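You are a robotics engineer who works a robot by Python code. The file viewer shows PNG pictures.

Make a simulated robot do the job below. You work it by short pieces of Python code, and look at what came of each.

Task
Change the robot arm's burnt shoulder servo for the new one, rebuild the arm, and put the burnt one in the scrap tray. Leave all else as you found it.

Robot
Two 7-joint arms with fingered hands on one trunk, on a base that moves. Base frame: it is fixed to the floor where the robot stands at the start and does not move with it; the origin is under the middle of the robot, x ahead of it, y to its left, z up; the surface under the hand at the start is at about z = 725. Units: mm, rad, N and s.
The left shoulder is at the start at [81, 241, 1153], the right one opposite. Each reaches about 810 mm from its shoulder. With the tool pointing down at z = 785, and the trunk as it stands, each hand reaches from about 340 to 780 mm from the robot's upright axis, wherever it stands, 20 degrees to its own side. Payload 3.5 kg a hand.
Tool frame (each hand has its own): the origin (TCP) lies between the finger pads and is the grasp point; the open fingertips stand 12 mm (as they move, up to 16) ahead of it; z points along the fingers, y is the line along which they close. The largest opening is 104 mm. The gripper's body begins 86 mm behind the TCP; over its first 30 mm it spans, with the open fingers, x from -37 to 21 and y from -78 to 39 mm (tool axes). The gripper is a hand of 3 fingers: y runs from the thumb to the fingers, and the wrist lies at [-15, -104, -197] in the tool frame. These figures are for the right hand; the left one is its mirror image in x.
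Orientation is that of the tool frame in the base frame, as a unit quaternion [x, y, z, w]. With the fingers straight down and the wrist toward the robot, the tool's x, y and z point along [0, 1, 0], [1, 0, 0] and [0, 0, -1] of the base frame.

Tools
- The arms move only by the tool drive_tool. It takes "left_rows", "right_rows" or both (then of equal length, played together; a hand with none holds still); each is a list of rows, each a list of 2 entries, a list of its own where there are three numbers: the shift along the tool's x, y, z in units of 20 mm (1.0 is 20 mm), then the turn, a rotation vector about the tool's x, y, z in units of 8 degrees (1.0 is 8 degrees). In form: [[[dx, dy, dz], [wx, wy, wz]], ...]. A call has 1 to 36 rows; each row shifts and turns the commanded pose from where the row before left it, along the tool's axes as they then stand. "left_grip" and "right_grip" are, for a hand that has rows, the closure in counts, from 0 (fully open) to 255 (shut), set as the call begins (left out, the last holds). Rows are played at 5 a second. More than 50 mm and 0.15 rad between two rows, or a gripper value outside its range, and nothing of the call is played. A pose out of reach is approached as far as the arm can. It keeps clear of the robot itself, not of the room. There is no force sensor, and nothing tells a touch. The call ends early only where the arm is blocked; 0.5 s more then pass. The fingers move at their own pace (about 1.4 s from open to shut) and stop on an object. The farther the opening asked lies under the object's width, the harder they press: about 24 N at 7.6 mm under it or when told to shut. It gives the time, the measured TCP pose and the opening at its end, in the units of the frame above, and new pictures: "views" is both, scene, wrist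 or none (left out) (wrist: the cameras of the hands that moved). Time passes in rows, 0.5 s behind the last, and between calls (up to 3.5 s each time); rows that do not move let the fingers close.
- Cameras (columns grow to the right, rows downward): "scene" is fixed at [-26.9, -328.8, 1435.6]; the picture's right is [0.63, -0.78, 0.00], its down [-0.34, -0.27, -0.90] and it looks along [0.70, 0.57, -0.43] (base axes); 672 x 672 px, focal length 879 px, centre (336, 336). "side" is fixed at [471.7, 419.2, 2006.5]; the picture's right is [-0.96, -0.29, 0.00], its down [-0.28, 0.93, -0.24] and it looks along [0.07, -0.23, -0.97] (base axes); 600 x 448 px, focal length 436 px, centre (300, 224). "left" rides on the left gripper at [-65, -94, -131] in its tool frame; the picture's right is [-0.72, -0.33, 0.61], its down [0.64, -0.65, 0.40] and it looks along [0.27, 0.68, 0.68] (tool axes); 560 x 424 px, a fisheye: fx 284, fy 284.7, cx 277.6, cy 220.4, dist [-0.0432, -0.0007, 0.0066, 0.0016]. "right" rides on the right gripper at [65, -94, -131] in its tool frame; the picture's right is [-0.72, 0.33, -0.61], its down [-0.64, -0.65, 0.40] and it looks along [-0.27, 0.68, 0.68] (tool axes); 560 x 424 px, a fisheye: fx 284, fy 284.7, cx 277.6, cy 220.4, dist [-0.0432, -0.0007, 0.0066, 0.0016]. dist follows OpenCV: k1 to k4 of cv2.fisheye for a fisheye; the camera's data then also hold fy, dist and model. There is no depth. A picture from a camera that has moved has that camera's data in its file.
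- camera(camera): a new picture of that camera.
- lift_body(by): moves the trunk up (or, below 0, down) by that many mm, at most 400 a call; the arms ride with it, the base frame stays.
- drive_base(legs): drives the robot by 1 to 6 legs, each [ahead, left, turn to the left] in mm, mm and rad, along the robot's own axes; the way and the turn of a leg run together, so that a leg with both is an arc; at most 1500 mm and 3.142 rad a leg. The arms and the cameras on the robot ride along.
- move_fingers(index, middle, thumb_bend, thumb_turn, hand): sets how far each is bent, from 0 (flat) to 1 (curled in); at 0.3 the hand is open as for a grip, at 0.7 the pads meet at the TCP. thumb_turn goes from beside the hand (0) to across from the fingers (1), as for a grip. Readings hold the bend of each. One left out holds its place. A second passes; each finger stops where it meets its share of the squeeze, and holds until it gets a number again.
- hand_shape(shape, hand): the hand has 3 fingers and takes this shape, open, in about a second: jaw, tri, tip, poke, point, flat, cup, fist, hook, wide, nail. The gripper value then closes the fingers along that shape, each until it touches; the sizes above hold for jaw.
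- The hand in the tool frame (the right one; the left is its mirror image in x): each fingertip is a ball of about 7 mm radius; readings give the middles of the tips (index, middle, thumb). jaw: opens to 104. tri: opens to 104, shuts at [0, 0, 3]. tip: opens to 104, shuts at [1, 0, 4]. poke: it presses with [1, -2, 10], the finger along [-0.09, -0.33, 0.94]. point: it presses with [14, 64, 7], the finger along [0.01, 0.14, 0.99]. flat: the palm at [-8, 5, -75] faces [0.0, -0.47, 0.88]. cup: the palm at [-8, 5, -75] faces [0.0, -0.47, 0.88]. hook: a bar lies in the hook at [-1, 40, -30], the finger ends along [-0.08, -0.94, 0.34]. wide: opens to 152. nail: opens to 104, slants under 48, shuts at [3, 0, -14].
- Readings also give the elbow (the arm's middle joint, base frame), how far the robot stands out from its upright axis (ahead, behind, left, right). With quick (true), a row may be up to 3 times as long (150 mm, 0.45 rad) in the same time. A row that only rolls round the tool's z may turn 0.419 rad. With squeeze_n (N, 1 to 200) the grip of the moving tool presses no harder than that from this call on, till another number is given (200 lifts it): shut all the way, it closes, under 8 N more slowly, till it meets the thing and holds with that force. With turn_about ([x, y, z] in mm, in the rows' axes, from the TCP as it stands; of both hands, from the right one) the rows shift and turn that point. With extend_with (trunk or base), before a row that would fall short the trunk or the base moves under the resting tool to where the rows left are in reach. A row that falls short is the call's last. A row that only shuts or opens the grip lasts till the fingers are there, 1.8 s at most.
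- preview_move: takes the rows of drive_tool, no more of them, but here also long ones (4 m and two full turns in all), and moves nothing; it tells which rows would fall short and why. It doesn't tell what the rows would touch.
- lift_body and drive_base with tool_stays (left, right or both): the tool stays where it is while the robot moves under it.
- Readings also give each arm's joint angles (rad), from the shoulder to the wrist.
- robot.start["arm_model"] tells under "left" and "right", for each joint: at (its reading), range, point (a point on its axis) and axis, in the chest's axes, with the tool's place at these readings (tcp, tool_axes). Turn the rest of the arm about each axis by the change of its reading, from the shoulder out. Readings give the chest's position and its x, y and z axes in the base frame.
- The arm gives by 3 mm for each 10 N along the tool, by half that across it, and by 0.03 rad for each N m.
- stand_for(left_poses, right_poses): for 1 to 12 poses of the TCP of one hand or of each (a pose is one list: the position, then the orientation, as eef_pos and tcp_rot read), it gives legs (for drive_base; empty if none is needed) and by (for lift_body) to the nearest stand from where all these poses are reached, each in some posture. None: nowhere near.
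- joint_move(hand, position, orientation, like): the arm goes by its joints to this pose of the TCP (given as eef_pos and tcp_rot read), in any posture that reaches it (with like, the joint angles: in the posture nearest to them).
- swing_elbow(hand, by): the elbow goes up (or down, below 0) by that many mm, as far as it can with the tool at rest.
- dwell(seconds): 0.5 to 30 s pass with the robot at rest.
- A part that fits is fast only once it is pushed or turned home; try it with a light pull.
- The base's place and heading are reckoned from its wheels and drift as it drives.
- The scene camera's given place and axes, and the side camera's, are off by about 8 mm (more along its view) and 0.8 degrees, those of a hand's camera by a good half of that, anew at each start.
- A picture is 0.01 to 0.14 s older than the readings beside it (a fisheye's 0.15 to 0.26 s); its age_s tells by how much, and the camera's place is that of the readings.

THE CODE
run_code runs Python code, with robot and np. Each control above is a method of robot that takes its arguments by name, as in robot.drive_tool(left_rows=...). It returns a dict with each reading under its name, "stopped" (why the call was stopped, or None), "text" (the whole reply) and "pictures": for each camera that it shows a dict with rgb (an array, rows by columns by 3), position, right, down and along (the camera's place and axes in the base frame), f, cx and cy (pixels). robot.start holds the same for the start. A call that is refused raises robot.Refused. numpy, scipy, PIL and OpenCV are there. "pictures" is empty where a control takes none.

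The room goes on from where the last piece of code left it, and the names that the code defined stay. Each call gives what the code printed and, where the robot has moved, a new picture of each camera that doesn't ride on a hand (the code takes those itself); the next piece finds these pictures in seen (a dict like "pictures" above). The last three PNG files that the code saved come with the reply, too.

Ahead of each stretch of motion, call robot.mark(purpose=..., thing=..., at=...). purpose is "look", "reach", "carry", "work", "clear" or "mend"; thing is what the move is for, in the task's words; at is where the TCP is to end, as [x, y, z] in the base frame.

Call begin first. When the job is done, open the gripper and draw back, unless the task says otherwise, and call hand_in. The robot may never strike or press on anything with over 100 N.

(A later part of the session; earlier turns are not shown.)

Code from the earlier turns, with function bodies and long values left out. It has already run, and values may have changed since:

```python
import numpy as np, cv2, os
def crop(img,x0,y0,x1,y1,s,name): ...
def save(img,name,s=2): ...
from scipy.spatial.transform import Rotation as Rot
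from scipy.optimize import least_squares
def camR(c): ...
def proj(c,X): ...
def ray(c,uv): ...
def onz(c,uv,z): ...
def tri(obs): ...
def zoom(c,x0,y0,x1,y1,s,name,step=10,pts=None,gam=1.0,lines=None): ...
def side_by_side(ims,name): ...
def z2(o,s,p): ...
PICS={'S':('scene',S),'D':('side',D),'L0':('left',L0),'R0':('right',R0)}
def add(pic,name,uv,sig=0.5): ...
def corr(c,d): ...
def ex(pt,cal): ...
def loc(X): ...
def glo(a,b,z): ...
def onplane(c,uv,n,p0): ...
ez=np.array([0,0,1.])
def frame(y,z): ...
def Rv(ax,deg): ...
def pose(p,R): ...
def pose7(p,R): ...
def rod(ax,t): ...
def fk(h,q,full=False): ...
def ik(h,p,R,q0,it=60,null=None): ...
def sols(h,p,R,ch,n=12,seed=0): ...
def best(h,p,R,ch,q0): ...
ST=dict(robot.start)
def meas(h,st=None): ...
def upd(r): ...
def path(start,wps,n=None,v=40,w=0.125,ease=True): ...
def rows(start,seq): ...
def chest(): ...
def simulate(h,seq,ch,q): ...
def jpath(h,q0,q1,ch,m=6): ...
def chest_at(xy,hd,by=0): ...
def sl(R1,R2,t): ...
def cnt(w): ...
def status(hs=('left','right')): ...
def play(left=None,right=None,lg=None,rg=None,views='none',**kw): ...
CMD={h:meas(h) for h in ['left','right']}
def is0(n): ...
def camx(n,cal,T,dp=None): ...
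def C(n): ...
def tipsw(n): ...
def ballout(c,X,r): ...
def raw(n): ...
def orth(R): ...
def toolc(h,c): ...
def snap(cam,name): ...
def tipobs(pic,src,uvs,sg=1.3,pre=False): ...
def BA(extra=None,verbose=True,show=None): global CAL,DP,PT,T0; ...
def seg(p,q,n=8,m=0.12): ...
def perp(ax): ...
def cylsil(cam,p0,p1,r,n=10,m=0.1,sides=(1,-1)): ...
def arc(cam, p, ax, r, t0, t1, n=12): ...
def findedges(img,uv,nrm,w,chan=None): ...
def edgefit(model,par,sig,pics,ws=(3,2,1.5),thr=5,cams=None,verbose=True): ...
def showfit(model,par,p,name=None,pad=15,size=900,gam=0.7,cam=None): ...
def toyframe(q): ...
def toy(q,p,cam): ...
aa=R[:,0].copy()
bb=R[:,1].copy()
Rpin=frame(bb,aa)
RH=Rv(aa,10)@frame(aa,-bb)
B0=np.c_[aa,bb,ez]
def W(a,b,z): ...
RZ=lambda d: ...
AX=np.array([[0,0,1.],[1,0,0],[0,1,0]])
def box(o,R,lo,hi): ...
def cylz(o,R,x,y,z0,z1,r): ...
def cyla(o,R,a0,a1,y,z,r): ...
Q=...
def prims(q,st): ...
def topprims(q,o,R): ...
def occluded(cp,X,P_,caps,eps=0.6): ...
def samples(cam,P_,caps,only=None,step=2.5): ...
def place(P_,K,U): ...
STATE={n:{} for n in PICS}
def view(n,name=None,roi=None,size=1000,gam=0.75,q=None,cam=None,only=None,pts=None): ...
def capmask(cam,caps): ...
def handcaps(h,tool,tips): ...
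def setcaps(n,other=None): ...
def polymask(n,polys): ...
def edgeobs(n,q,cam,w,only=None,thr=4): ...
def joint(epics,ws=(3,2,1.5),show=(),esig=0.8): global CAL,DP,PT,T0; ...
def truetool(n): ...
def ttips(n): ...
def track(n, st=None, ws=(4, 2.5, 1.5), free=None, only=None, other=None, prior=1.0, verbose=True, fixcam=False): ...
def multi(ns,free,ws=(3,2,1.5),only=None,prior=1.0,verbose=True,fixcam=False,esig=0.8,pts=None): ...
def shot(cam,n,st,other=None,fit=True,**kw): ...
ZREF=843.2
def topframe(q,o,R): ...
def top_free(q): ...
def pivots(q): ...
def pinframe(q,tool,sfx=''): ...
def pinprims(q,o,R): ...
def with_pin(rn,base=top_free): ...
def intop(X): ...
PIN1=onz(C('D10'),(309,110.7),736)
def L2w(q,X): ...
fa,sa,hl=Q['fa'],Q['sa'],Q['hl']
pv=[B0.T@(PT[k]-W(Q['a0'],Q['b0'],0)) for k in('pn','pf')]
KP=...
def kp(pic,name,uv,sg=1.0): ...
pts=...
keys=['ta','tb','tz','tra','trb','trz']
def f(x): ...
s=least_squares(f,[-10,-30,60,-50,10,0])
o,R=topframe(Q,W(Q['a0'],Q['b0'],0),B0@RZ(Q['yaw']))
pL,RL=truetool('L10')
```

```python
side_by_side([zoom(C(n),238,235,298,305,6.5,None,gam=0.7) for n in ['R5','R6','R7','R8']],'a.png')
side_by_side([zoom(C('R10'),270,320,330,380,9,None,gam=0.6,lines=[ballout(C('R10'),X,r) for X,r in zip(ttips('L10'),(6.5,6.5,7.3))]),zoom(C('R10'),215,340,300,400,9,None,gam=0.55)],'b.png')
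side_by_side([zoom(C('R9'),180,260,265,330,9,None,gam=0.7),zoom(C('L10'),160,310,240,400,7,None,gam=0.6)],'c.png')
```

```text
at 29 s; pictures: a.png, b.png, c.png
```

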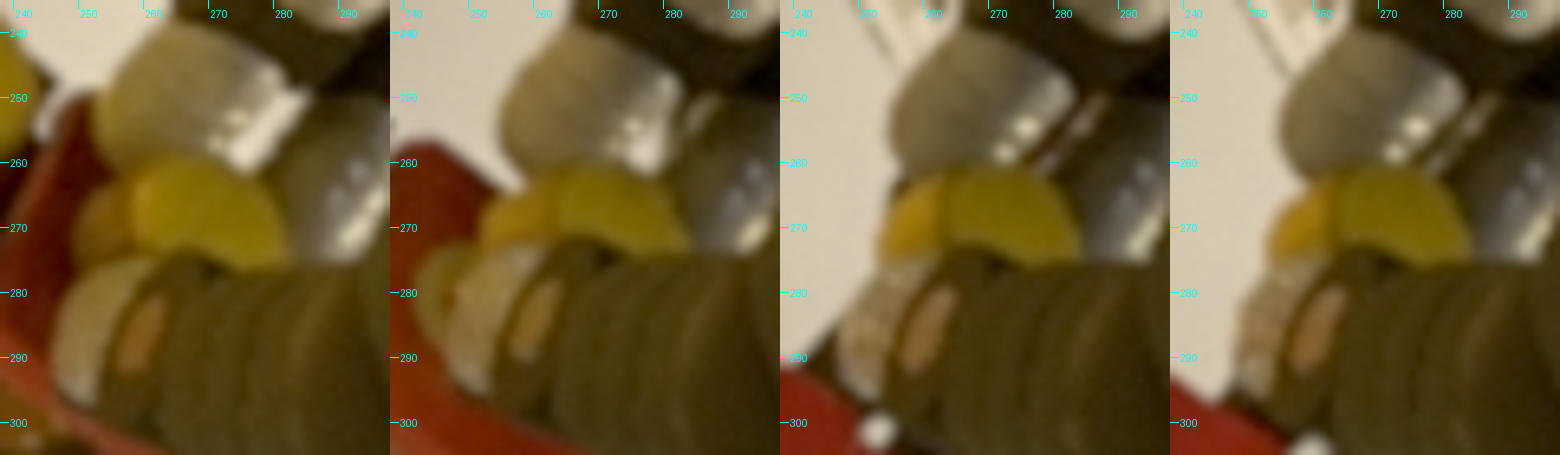

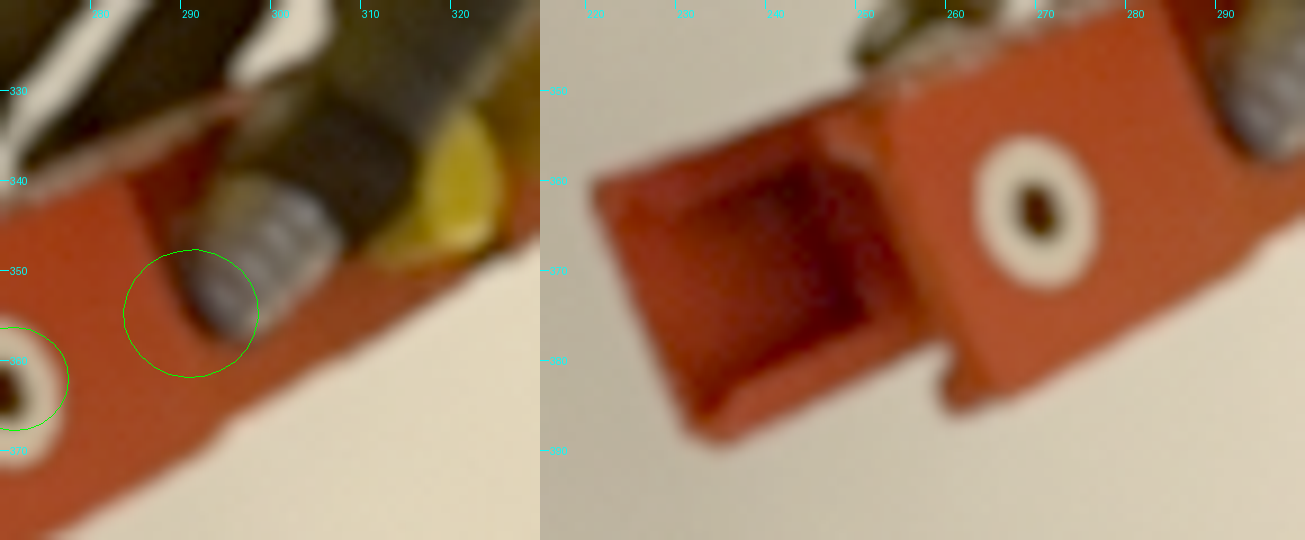

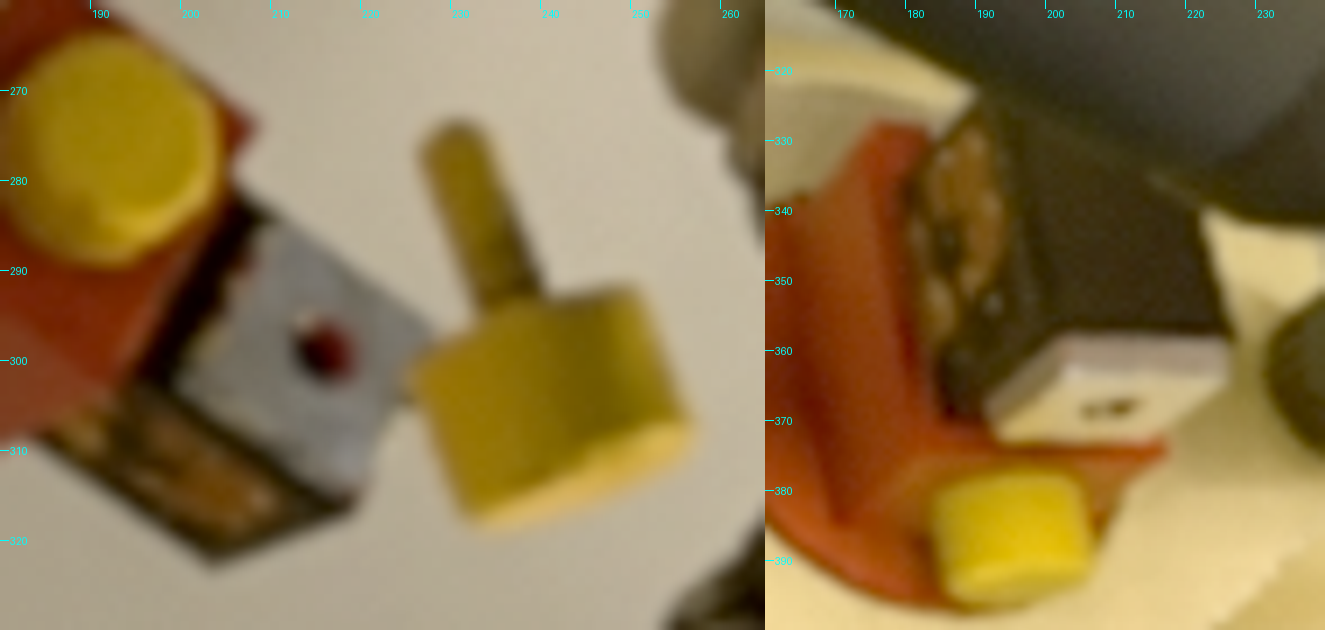

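```python
oT,RT=topframe(Q,W(Q['a0'],Q['b0'],0),B0@RZ(Q['yaw'])); pL,RL=truetool('L10'); TOPINL=(RL.T@(oT-pL),RL.T@RT)
def settop(tool,rel=None):
    rel=rel or TOPINL; p,R=tool; o=p+R@rel[0]; Rt=R@rel[1]; o0=W(Q['a0'],Q['b0'],0); R0_=B0@RZ(Q['yaw'])
    t=R0_.T@(o+Rt@np.array([0,0,ZREF])-o0)-[0,0,ZREF]; rv=np.degrees(Rot.from_matrix(R0_.T@Rt).as_rotvec())
    Q.update(ta=t[0],tb=t[1],tz=t[2],tra=rv[0],trb=rv[1],trz=rv[2])
def toprel(n):
    oT,RT=topframe(Q,W(Q['a0'],Q['b0'],0),B0@RZ(Q['yaw'])); pL,RL=truetool(n); return RL.T@(oT-pL),RL.T@RT
def topdiff(n):
    r=toprel(n); g=np.array([0,0,885.]); print('top in left hand: grip point moved',(r[0]+r[1]@g)-(TOPINL[0]+TOPINL[1]@g),'turned',np.degrees(Rot.from_matrix(r[1]@TOPINL[1].T).as_rotvec()))
RLO=Rv(ez,2.5)@Rv(bb,3)@Rv(aa,-4)@Rpin
PINT=np.array([-2.3,1.0,0])
def gripat(head,R,depth): 
    # head = centre of the head's outer face; depth of the finger balls' centres beyond that face
    return head-R@(PINT+np.array([0,0,3.8-depth]))
headLo=W(Q['a0']-Q['sa']-Q['hl'],Q['b0'],Q['zlo'])
GLO=gripat(headLo,RLO,4.4); print(loc(GLO))
PARK=(W(0,150,918),RH)
sL=path(CMD['left'],[(W(0,60,936),RH),PARK],v=22)
sR=path(CMD['right'],[(GLO-25*aa+1*ez,RLO),(GLO-2.5*aa,RLO)],n=len(sL)-2); sR=[CMD['right']]*2+sR+[sR[-1]]
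print(len(sL))
pv=robot.preview_move(left_rows=rows(CMD['left'],sL+[sL[-1]]),right_rows=rows(CMD['right'],sR))['text']; print(pv)
robot.mark(purpose="reach",thing="lower shoulder pin",at=list(map(float,GLO)))
r=play(left=sL,right=sR,rg=cnt(26))
SB=dict(top=0,up=0,extra=top_free)
shot('right','R11',dict(top=0,up=0)); shot('left','L11',SB,other=['R11'],fit=False); settop(PICS['L11'][1]['tool'])
multi(['L11'],dict(ta=2,tb=2,tz=2,tra=2,trb=2,trz=2),ws=(4,2.5,1.5)); topdiff('L11')
print([loc(x) for x in ttips('R11')])
view('R11','a.png',roi=(120,150,360,380),size=1000); view('L11','b.png',roi=(0,0,560,424),size=1300)
```

```text
[-31.1   -0.24 811.85]
10
every row is in reach
left fingertips at the last pose, as now bent (base frame): [[630.0, 265.0, 924.0], [630.0, 269.0, 907.0], [597.0, 278.0, 919.0]]
right fingertips at the last pose, as now bent (base frame): [[546.0, 139.0, 806.0], [546.0, 140.0, 823.0], [543.0, 137.0, 815.0]]
t 31.5 stopped None
left loc [  0.59 150.75 917.5 ] err(loc) [ 0.59  0.75 -0.5 ] rot err deg [-0.21  0.18  0.2 ] w 27.5 tips [[-5.6, 18.3, 3.0], [10.2, 18.9, 4.1], [-2.8, -14.5, 0.5]] q [0.756, 0.483, -1.536, 1.478, 0.731, 0.278, 1.513] el [-276.  527. 1066.]
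right loc [-30.4   0.7 812. ] err(loc) [3.2  0.94 0.15] rot err deg [ 0.25 -0.1  -0.05] w 25.2 tips [[6.2, 19.4, 3.9], [-11.4, 20.0, 2.2], [0.1, -21.1, 3.3]] q [0.518, 0.799, -2.004, 1.597, -1.545, -1.33, 0.834] el [-162. -262. 1072.]
R11 tool(cam) [-32.17   0.21 810.76] minus cmd [ 1.43  0.45 -1.09] rot [-0.01 -0.17 -0.12] minus reading [-1.77 -0.49 -1.24]
R11 TCP [-32.08  -0.71 810.86] -cmd [ 1.52 -0.47 -0.99] rot-cmd(loc) [ 0.12  0.03 -0.12] dp [ 0.04  0.73 -0.6 ] sd [0.24 0.14 0.11] n 248
{} median res 0.36 px
L11 tool(cam) [  0.76 150.41 916.86] minus cmd [ 0.76  0.41 -1.14] rot [-0.33  0.16  0.27] minus reading [ 0.17 -0.34 -0.64]
L11 TCP [ -0.27 149.46 916.83] -cmd [-0.27 -0.54 -1.17] rot-cmd(loc) [-0.35  0.07  0.1 ] dp [ 0.74  0.68 -0.04] sd [0.5 0.5 0.5] n 388
{'ta': '-9.54±0.31', 'tb': '117.30±0.38', 'tz': '46.44±0.42', 'tra': '-48.49±0.10', 'trb': '7.48±0.20', 'trz': '-8.35±0.33'} median res 0.49 px
top in left hand: grip point moved [-2.32  0.   -0.19] turned [ 0.64 -1.55  0.94]
[array([-29.38,  18.36, 803.17]), array([-30.22,  20.11, 820.75]), array([-27.84, -21.61, 812.01])]
at 32 s; pictures: scene, side, a.png, b.png
```

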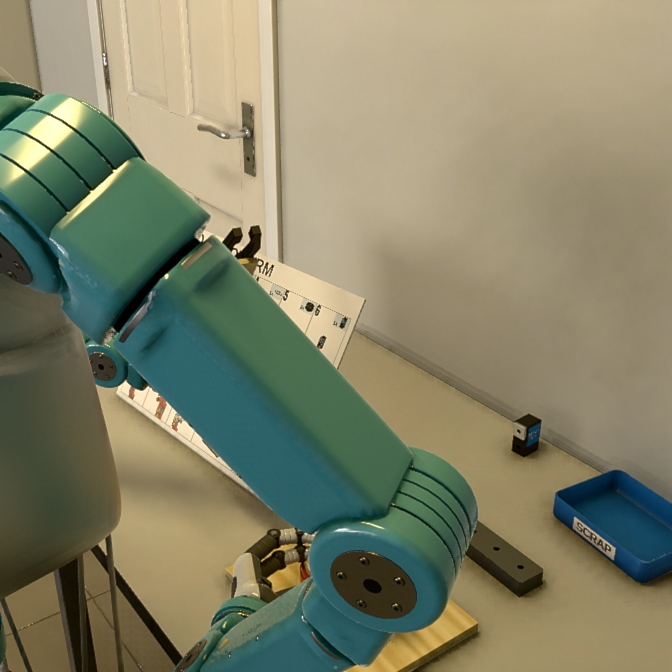

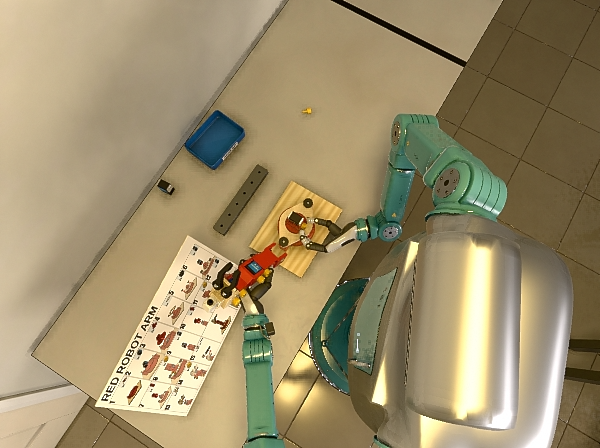

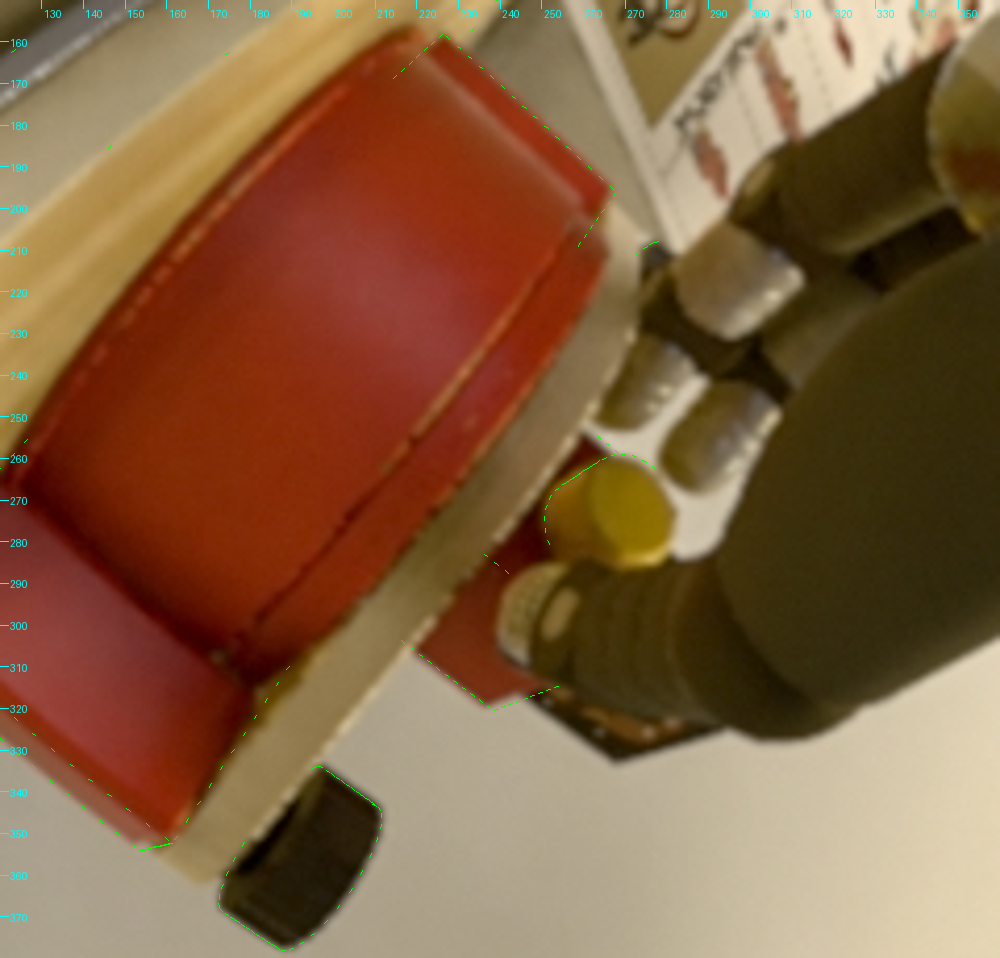

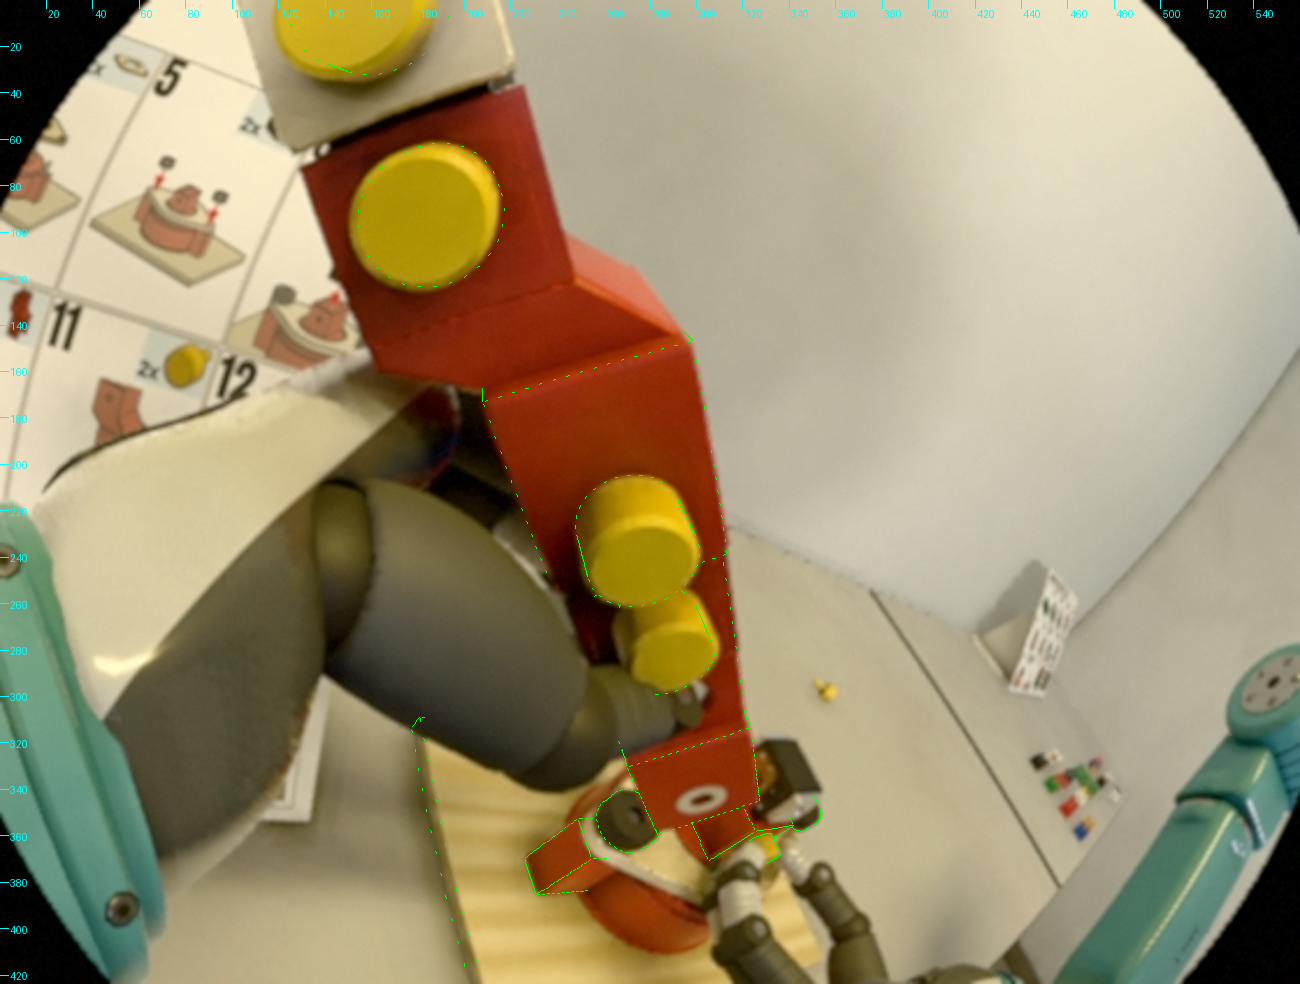

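```python
CMD['right']=(truetool('R11')[0],CMD['right'][1])
r=play(right=[(GLO,RLO)])
robot.mark(purpose="work",thing="lower shoulder pin",at=list(map(float,GLO-30*aa)))
r=play(right=[(GLO,RLO)],rg=255,squeeze_n=16)
r=play(right=[(GLO-d*aa,RLO) for d in (2,4.5,6.5,6.5)])
Q['pl']=15.5; Q['pr']=2.6; Q['out']=6.
def lopin(q):
    o=W(q['a0'],q['b0'],0); R=B0@RZ(q['yaw']); return pinprims(q,o+R@np.array([-q['sa']-q['hl']-q['out'],0,q['zlo']]),R@AX)
shot('right','R12',dict(top=0,up=0,lo=0,extra=lopin),free=dict(out=3))
shot('left','L12',dict(top=0,up=0,lo=0,extra=lambda q:{**top_free(q),**lopin(q)}),other=['R12'],fit=False)
multi(['L12'],dict(ta=2,tb=2,tz=2,tra=2,trb=2,trz=2),ws=(4,2.5,1.5)); topdiff('L12')
print([loc(x) for x in ttips('R12')],ST['left_fingertips'])
side_by_side([view('R12',None,roi=(220,230,310,320),size=700),view('L12',None,roi=(290,320,380,410),size=700)],'a.png')
```

```text
t 32.2 stopped None
right loc [-30.85  -0.76 813.2 ] err(loc) [ 0.25 -0.52  1.35] rot err deg [ 0.25 -0.1  -0.05] w 25.2 tips [[6.2, 19.4, 3.9], [-11.4, 20.0, 2.2], [0.1, -21.1, 3.3]] q [0.52, 0.801, -2.002, 1.604, -1.543, -1.328, 0.831] el [-160. -264. 1070.]
t 33.4 stopped None
right loc [-30.9   -0.57 813.2 ] err(loc) [ 0.2  -0.33  1.35] rot err deg [ 0.25 -0.1  -0.05] w 10.3 tips [[6.2, 11.0, 3.1], [-10.7, 12.5, 3.6], [1.3, -7.7, 2.1]] q [0.52, 0.801, -2.002, 1.604, -1.543, -1.328, 0.831] el [-160. -264. 1070.]
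t 34.8 stopped None
right loc [-37.67  -0.35 813.6 ] err(loc) [-0.07 -0.11  1.75] rot err deg [ 0.25 -0.1  -0.05] w 8.6 tips [[6.2, 11.0, 3.1], [-12.5, 11.2, 4.0], [0.5, -8.2, 2.2]] q [0.506, 0.799, -2.004, 1.609, -1.548, -1.339, 0.82] el [-164. -264. 1073.]
R12 tool(cam) [-38.17   0.58 812.71] minus cmd [-0.57  0.83  0.86] rot [ 0.14 -0.2  -0.13] minus reading [-0.51  0.93 -0.89]
R12 TCP [-38.82  -0.44 813.14] -cmd [-1.22 -0.19  1.29] rot-cmd(loc) [ 0.17  0.   -0.09] dp [ 0.63  0.89 -1.13] sd [0.25 0.15 0.12] n 252
{'out': '9.86±0.99'} median res 0.28 px
L12 tool(cam) [  0.57 150.66 916.96] minus cmd [ 0.57  0.66 -1.04] rot [-0.34  0.18  0.27] minus reading [ 0.15 -0.36 -0.74]
L12 TCP [ -0.64 149.54 917.18] -cmd [-0.64 -0.46 -0.82] rot-cmd(loc) [-0.37  0.11  0.12] dp [ 1.07  0.66 -0.15] sd [0.49 0.5  0.51] n 305
{'ta': '-9.03±0.33', 'tb': '117.16±0.40', 'tz': '46.63±0.44', 'tra': '-48.62±0.11', 'trb': '6.96±0.28', 'trz': '-7.49±0.53'} median res 0.36 px
top in left hand: grip point moved [-2.13  0.31 -0.1 ] turned [-0.33 -1.6   0.95]
[array([-36.53,  10.23, 806.07]), array([-34.72,  11.76, 824.64]), array([-36.27,  -8.55, 813.08])] [[-6.0, 16.6, 2.0], [10.8, 19.7, 4.1], [-2.8, -14.5, 0.5]]
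at 35 s; pictures: scene, side, a.png
```

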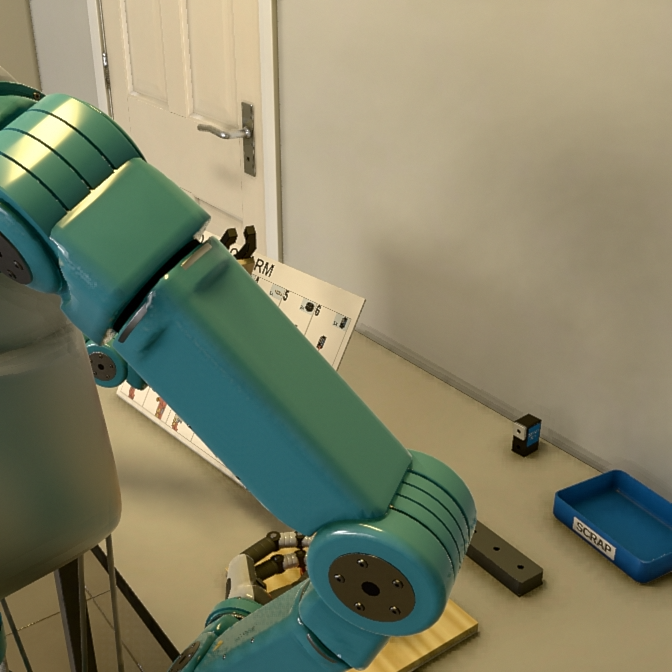

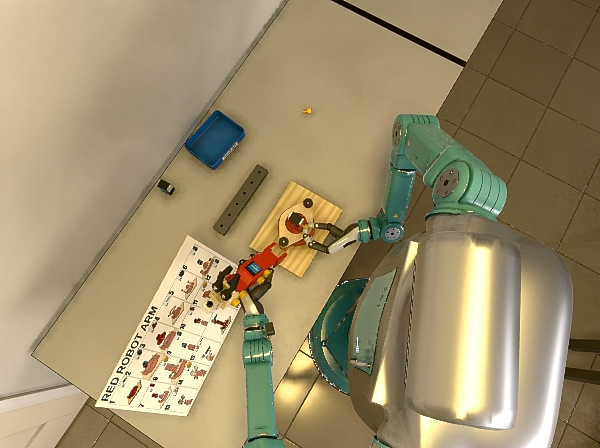

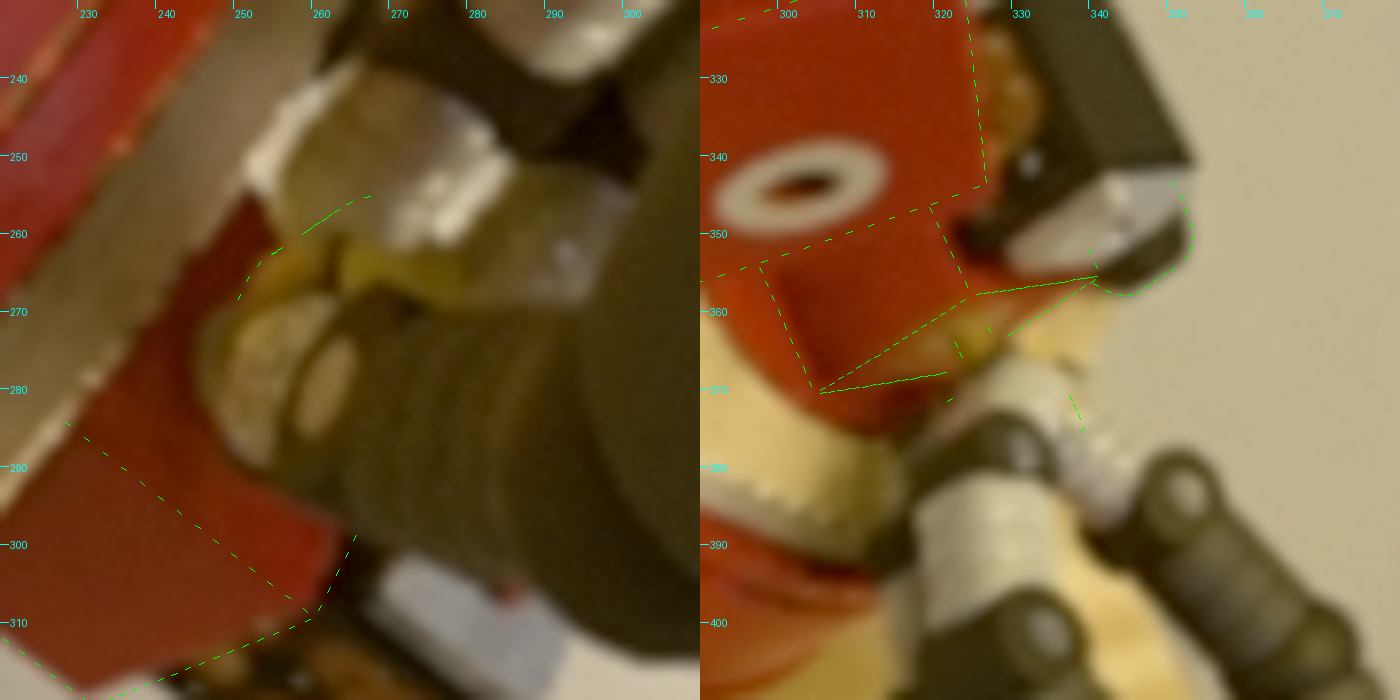

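```python
r=play(right=[CMD['right']],rg=cnt(24))
Q['out']=6.5
shot('right','R13',dict(top=0,up=0,lo=0,extra=lopin),free=dict(out=3))
shot('left','L13',dict(top=0,up=0,lo=0,extra=lambda q:{**top_free(q),**lopin(q)}),other=['R13'],fit=False)
multi(['L13'],dict(ta=2,tb=2,tz=2,tra=2,trb=2,trz=2),ws=(4,2.5,1.5)); topdiff('L13')
print([loc(x) for x in ttips('R13')],ST['left_fingertips'])
side_by_side([view('R13',None,roi=(220,230,310,320),size=700),view('L13',None,roi=(290,320,380,410),size=700)],'a.png')
```

```text
t 36.2 stopped None
right loc [-37.69  -0.25 813.7 ] err(loc) [-0.09 -0.01  1.85] rot err deg [ 0.25 -0.1  -0.05] w 25.0 tips [[5.9, 18.6, 4.5], [-11.1, 18.9, 3.6], [-0.8, -20.0, 1.8]] q [0.506, 0.799, -2.004, 1.609, -1.548, -1.339, 0.82] el [-164. -264. 1073.]
R13 tool(cam) [-38.19   0.65 812.76] minus cmd [-0.59  0.89  0.91] rot [ 0.15 -0.21 -0.14] minus reading [-0.5   0.9  -0.94]
R13 TCP [-38.36  -0.29 812.17] -cmd [-0.76 -0.05  0.32] rot-cmd(loc) [ 0.18  0.04 -0.09] dp [-0.27  0.44 -0.96] sd [0.25 0.15 0.12] n 248
{'out': '7.92±0.43'} median res 0.27 px
L13 tool(cam) [  0.43 150.82 917.07] minus cmd [ 0.43  0.82 -0.93] rot [-0.34  0.17  0.27] minus reading [ 0.13 -0.27 -0.73]
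L13 TCP [ -0.47 149.59 917.06] -cmd [-0.47 -0.41 -0.94] rot-cmd(loc) [-0.33  0.04  0.09] dp [0.94 0.68 0.21] sd [0.49 0.49 0.5 ] n 317
{'ta': '-8.69±0.32', 'tb': '117.02±0.40', 'tz': '45.99±0.43', 'tra': '-48.32±0.11', 'trb': '7.12±0.28', 'trz': '-7.30±0.52'} median res 0.34 px
top in left hand: grip point moved [-1.82  0.52  0.29] turned [-0.4  -1.33  0.67]
[array([-35.01,  18.03, 804.82]), array([-35.08,  19.46, 821.78]), array([-35.61, -20.1 , 814.2 ])] [[-6.0, 16.6, 2.0], [10.8, 19.7, 4.1], [-2.8, -14.5, 0.5]]
at 36 s; pictures: scene, side, a.png
```

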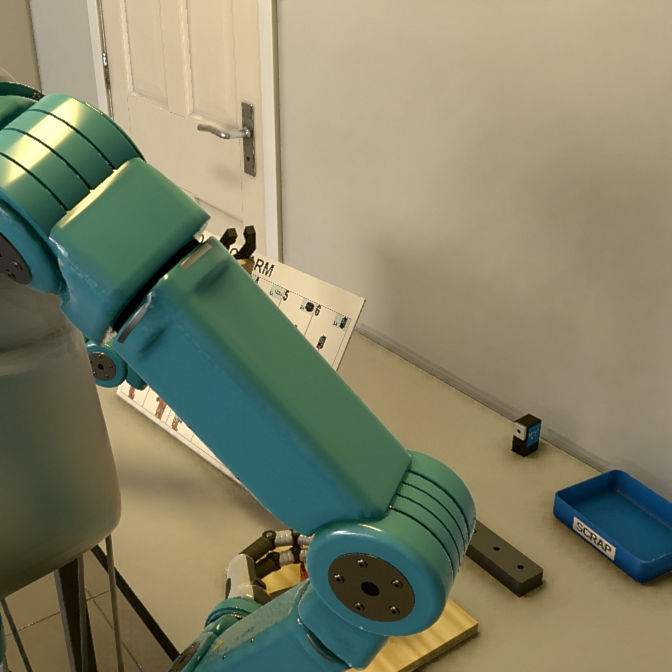

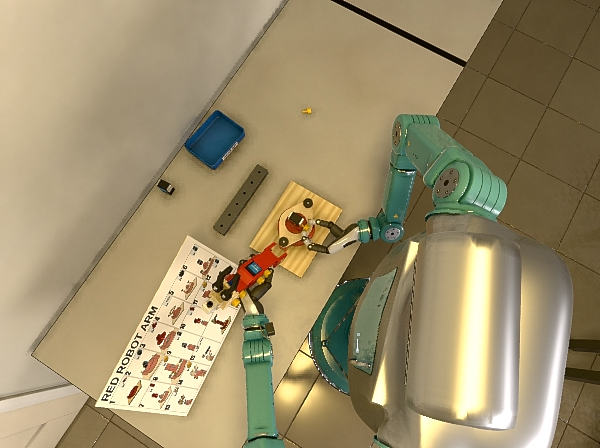

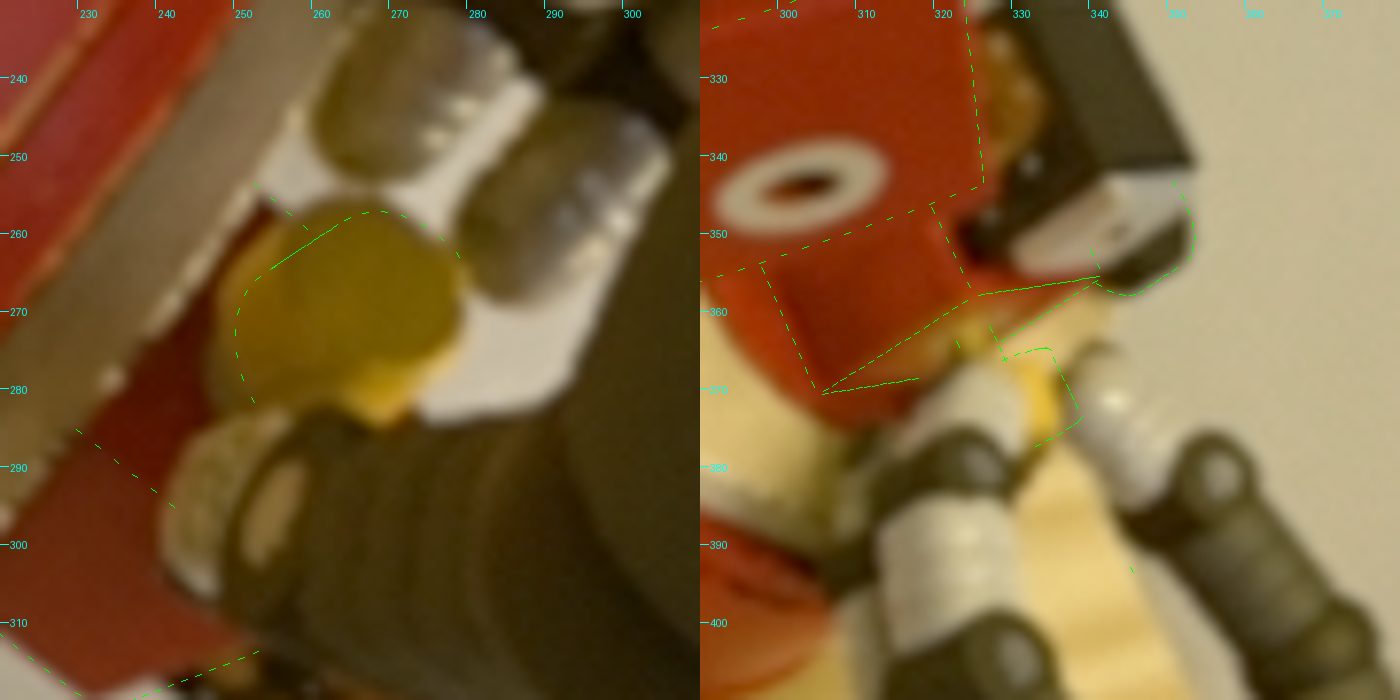

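```python
Q.update(dro=5.,dyw=0.)
def lopin(q):
    o=W(q['a0'],q['b0'],0); R=B0@RZ(q['yaw']); piv=o+R@np.array([-q['sa']+2,0,q['zlo']]); Rp=R@Rot.from_rotvec(np.radians([0,-q['dro'],q['dyw']])).as_matrix()
    return pinprims(q,piv+Rp@np.array([-2-q['hl']-q['out'],0,0]),Rp@AX)
STATE['R13']['extra']=lopin; STATE['L13']['extra']=lambda q:{**top_free(q),**lopin(q)}
multi(['R13','L13'],dict(out=1,dro=5,dyw=2))
side_by_side([view('R13',None,roi=(220,230,310,320),size=700),view('L13',None,roi=(290,320,380,410),size=700)],'a.png')
```

```text
R13 TCP [-38.33  -0.28 812.15] -cmd [-0.73 -0.04  0.31] rot-cmd(loc) [ 0.18  0.03 -0.09] dp [-0.3   0.44 -0.94] sd [0.25 0.15 0.12] n 257
L13 TCP [ -0.65 149.82 917.26] -cmd [-0.65 -0.18 -0.74] rot-cmd(loc) [-0.34  0.02  0.11] dp [ 0.96  0.67 -0.14] sd [0.14 0.12 0.16] n 314
{'out': '7.40±0.38', 'dro': '9.77±0.63', 'dyw': '-0.02±1.28'} median res 0.31 px
at 36 s; pictures: a.png
```

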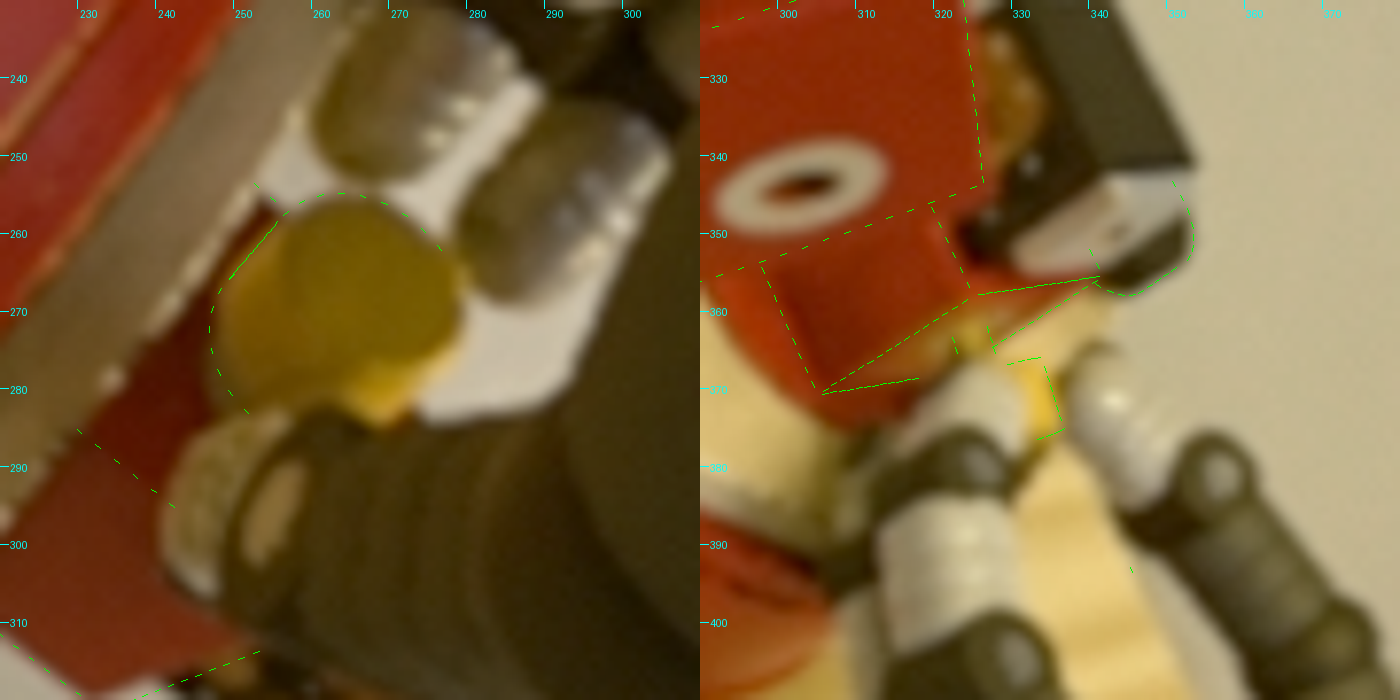

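```python
CMD['right']=(truetool('R13')[0]*0.7+CMD['right'][0]*0.3,RLO)
G2=W(-36.0,-0.2,811.7)
r=play(right=[(G2,RLO)])
r=play(right=[(G2,RLO)],rg=255,squeeze_n=5)
shot('right','R14',dict(top=0,up=0,lo=0,extra=lopin),free=dict(out=1,dro=5,dyw=3))
print([loc(x) for x in ttips('R14')])
view('R14','a.png',roi=(220,230,310,320),size=700)
```

```text
t 36.8 stopped None
right loc [-36.19  -0.07 812.  ] err(loc) [-0.19  0.13  0.3 ] rot err deg [ 0.25 -0.1  -0.05] w 25.4 tips [[5.9, 18.6, 4.5], [-11.1, 18.9, 3.6], [-0.8, -20.0, 1.8]] q [0.51, 0.799, -2.0, 1.606, -1.546, -1.335, 0.822] el [-164. -264. 1073.]
t 38.0 stopped None
right loc [-36.21   0.03 811.9 ] err(loc) [-0.21  0.23  0.2 ] rot err deg [ 0.25 -0.1  -0.05] w 11.8 tips [[6.4, 13.7, 4.1], [-11.2, 10.3, 4.1], [0.7, -11.9, 1.7]] q [0.51, 0.799, -2.0, 1.606, -1.546, -1.335, 0.822] el [-161. -265. 1071.]
R14 tool(cam) [-36.81   0.55 812.37] minus cmd [-0.81  0.75  0.67] rot [ 0.17 -0.17 -0.11] minus reading [-0.6   0.52  0.47]
R14 TCP [-36.38   0.07 812.05] -cmd [-0.38  0.27  0.35] rot-cmd(loc) [ 0.16  0.03 -0.12] dp [-0.26  0.49 -0.15] sd [0.24 0.15 0.12] n 261
{'out': '7.71±0.74', 'dro': '16.53±0.61', 'dyw': '-0.56±2.27'} median res 0.30 px
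[array([-33.23,  13.46, 804.54]), array([-32.2 ,  11.28, 822.3 ]), array([-34.19, -11.77, 812.06])]
at 38 s; pictures: scene, side, a.png
```

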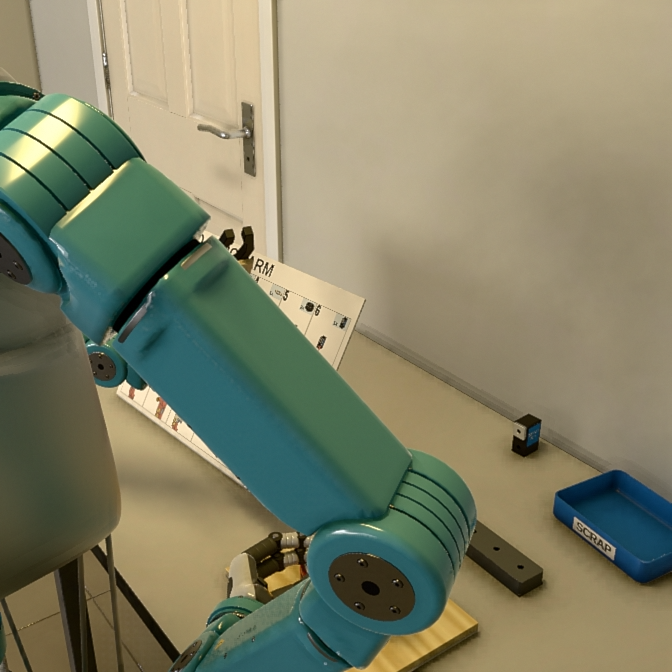

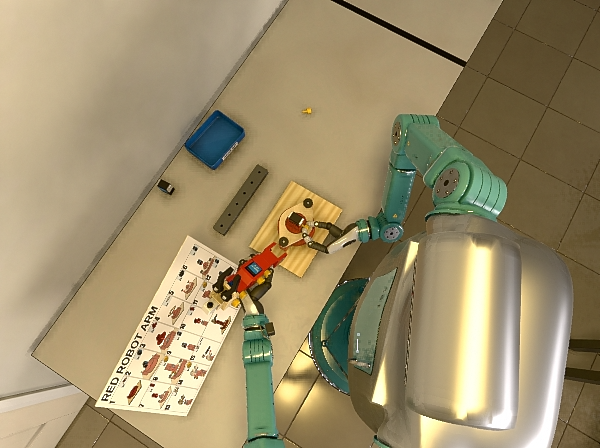

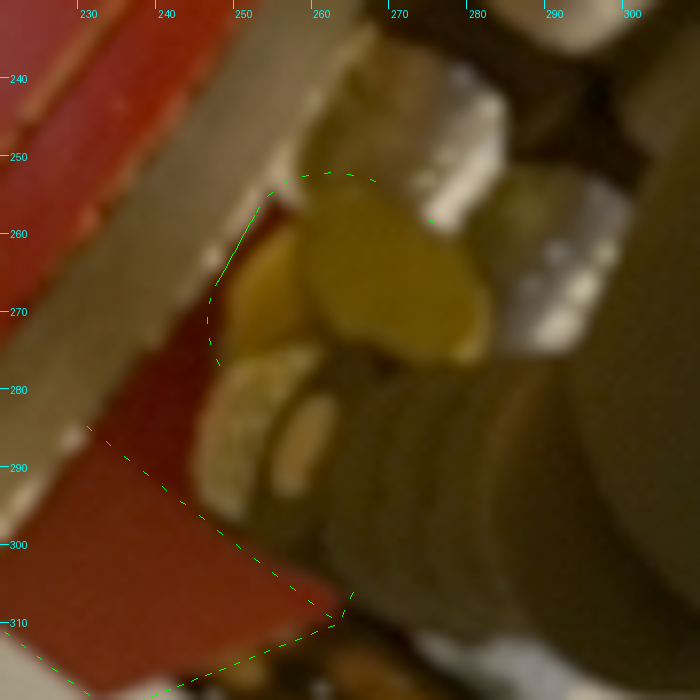

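```python
r=play(right=[(G2-d*aa,RLO) for d in (3,9,17,24,27,27)])
shot('right','R15',dict(top=0,up=0,lo=0))
shot('left','L15',dict(top=0,up=0,lo=0,extra=top_free),other=['R15'],fit=False)
multi(['L15'],dict(ta=2,tb=2,tz=2,tra=2,trb=2,trz=2),ws=(4,2.5,1.5)); topdiff('L15')
shot('scene','S15',dict(top=0,up=0,lo=0),other=['R15'],fit=False)
side_by_side([zoom(C('R15'),225,235,305,315,8,None,gam=0.7),zoom(C('L15'),300,345,380,424,8,None,gam=0.9)],'a.png')
zoom(C('S15'),230,510,330,610,7,'b.png')
```

```text
t 39.6 stopped None
right loc [-61.43  -0.27 813.5 ] err(loc) [ 1.57 -0.07  1.8 ] rot err deg [ 0.15 -0.26 -0.12] w 9.5 tips [[6.2, 12.5, 4.5], [-10.7, 9.2, 3.3], [-0.5, -11.7, 1.9]] q [0.476, 0.785, -2.039, 1.625, -1.555, -1.395, 0.782] el [-171. -263. 1068.]
R15 tool(cam) [-64.25   0.09 812.76] minus cmd [-1.25  0.29  1.06] rot [ 0.1  -0.12 -0.17] minus reading [-2.82  0.36 -0.74]
R15 TCP [-63.01  -0.83 812.82] -cmd [-0.01 -0.63  1.12] rot-cmd(loc) [ 0.15  0.05 -0.15] dp [-0.74  1.33  0.14] sd [0.28 0.18 0.13] n 272
{} median res 0.24 px
L15 tool(cam) [  0.33 150.79 916.99] minus cmd [ 0.33  0.79 -1.01] rot [-0.35  0.17  0.27] minus reading [ 0.13 -0.28 -0.81]
L15 TCP [ -0.46 149.77 917.17] -cmd [-0.46 -0.23 -0.83] rot-cmd(loc) [-0.35  0.06  0.15] dp [0.96 0.49 0.06] sd [0.49 0.51 0.51] n 274
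{'ta': '-7.34±0.34', 'tb': '116.02±0.42', 'tz': '43.49±0.47', 'tra': '-47.67±0.10', 'trb': '7.50±0.34', 'trz': '-7.32±0.63'} median res 0.35 px
top in left hand: grip point moved [0.17 2.1  2.17] turned [-0.11 -0.65  0.46]
at 40 s; pictures: scene, side, a.png, b.png
```

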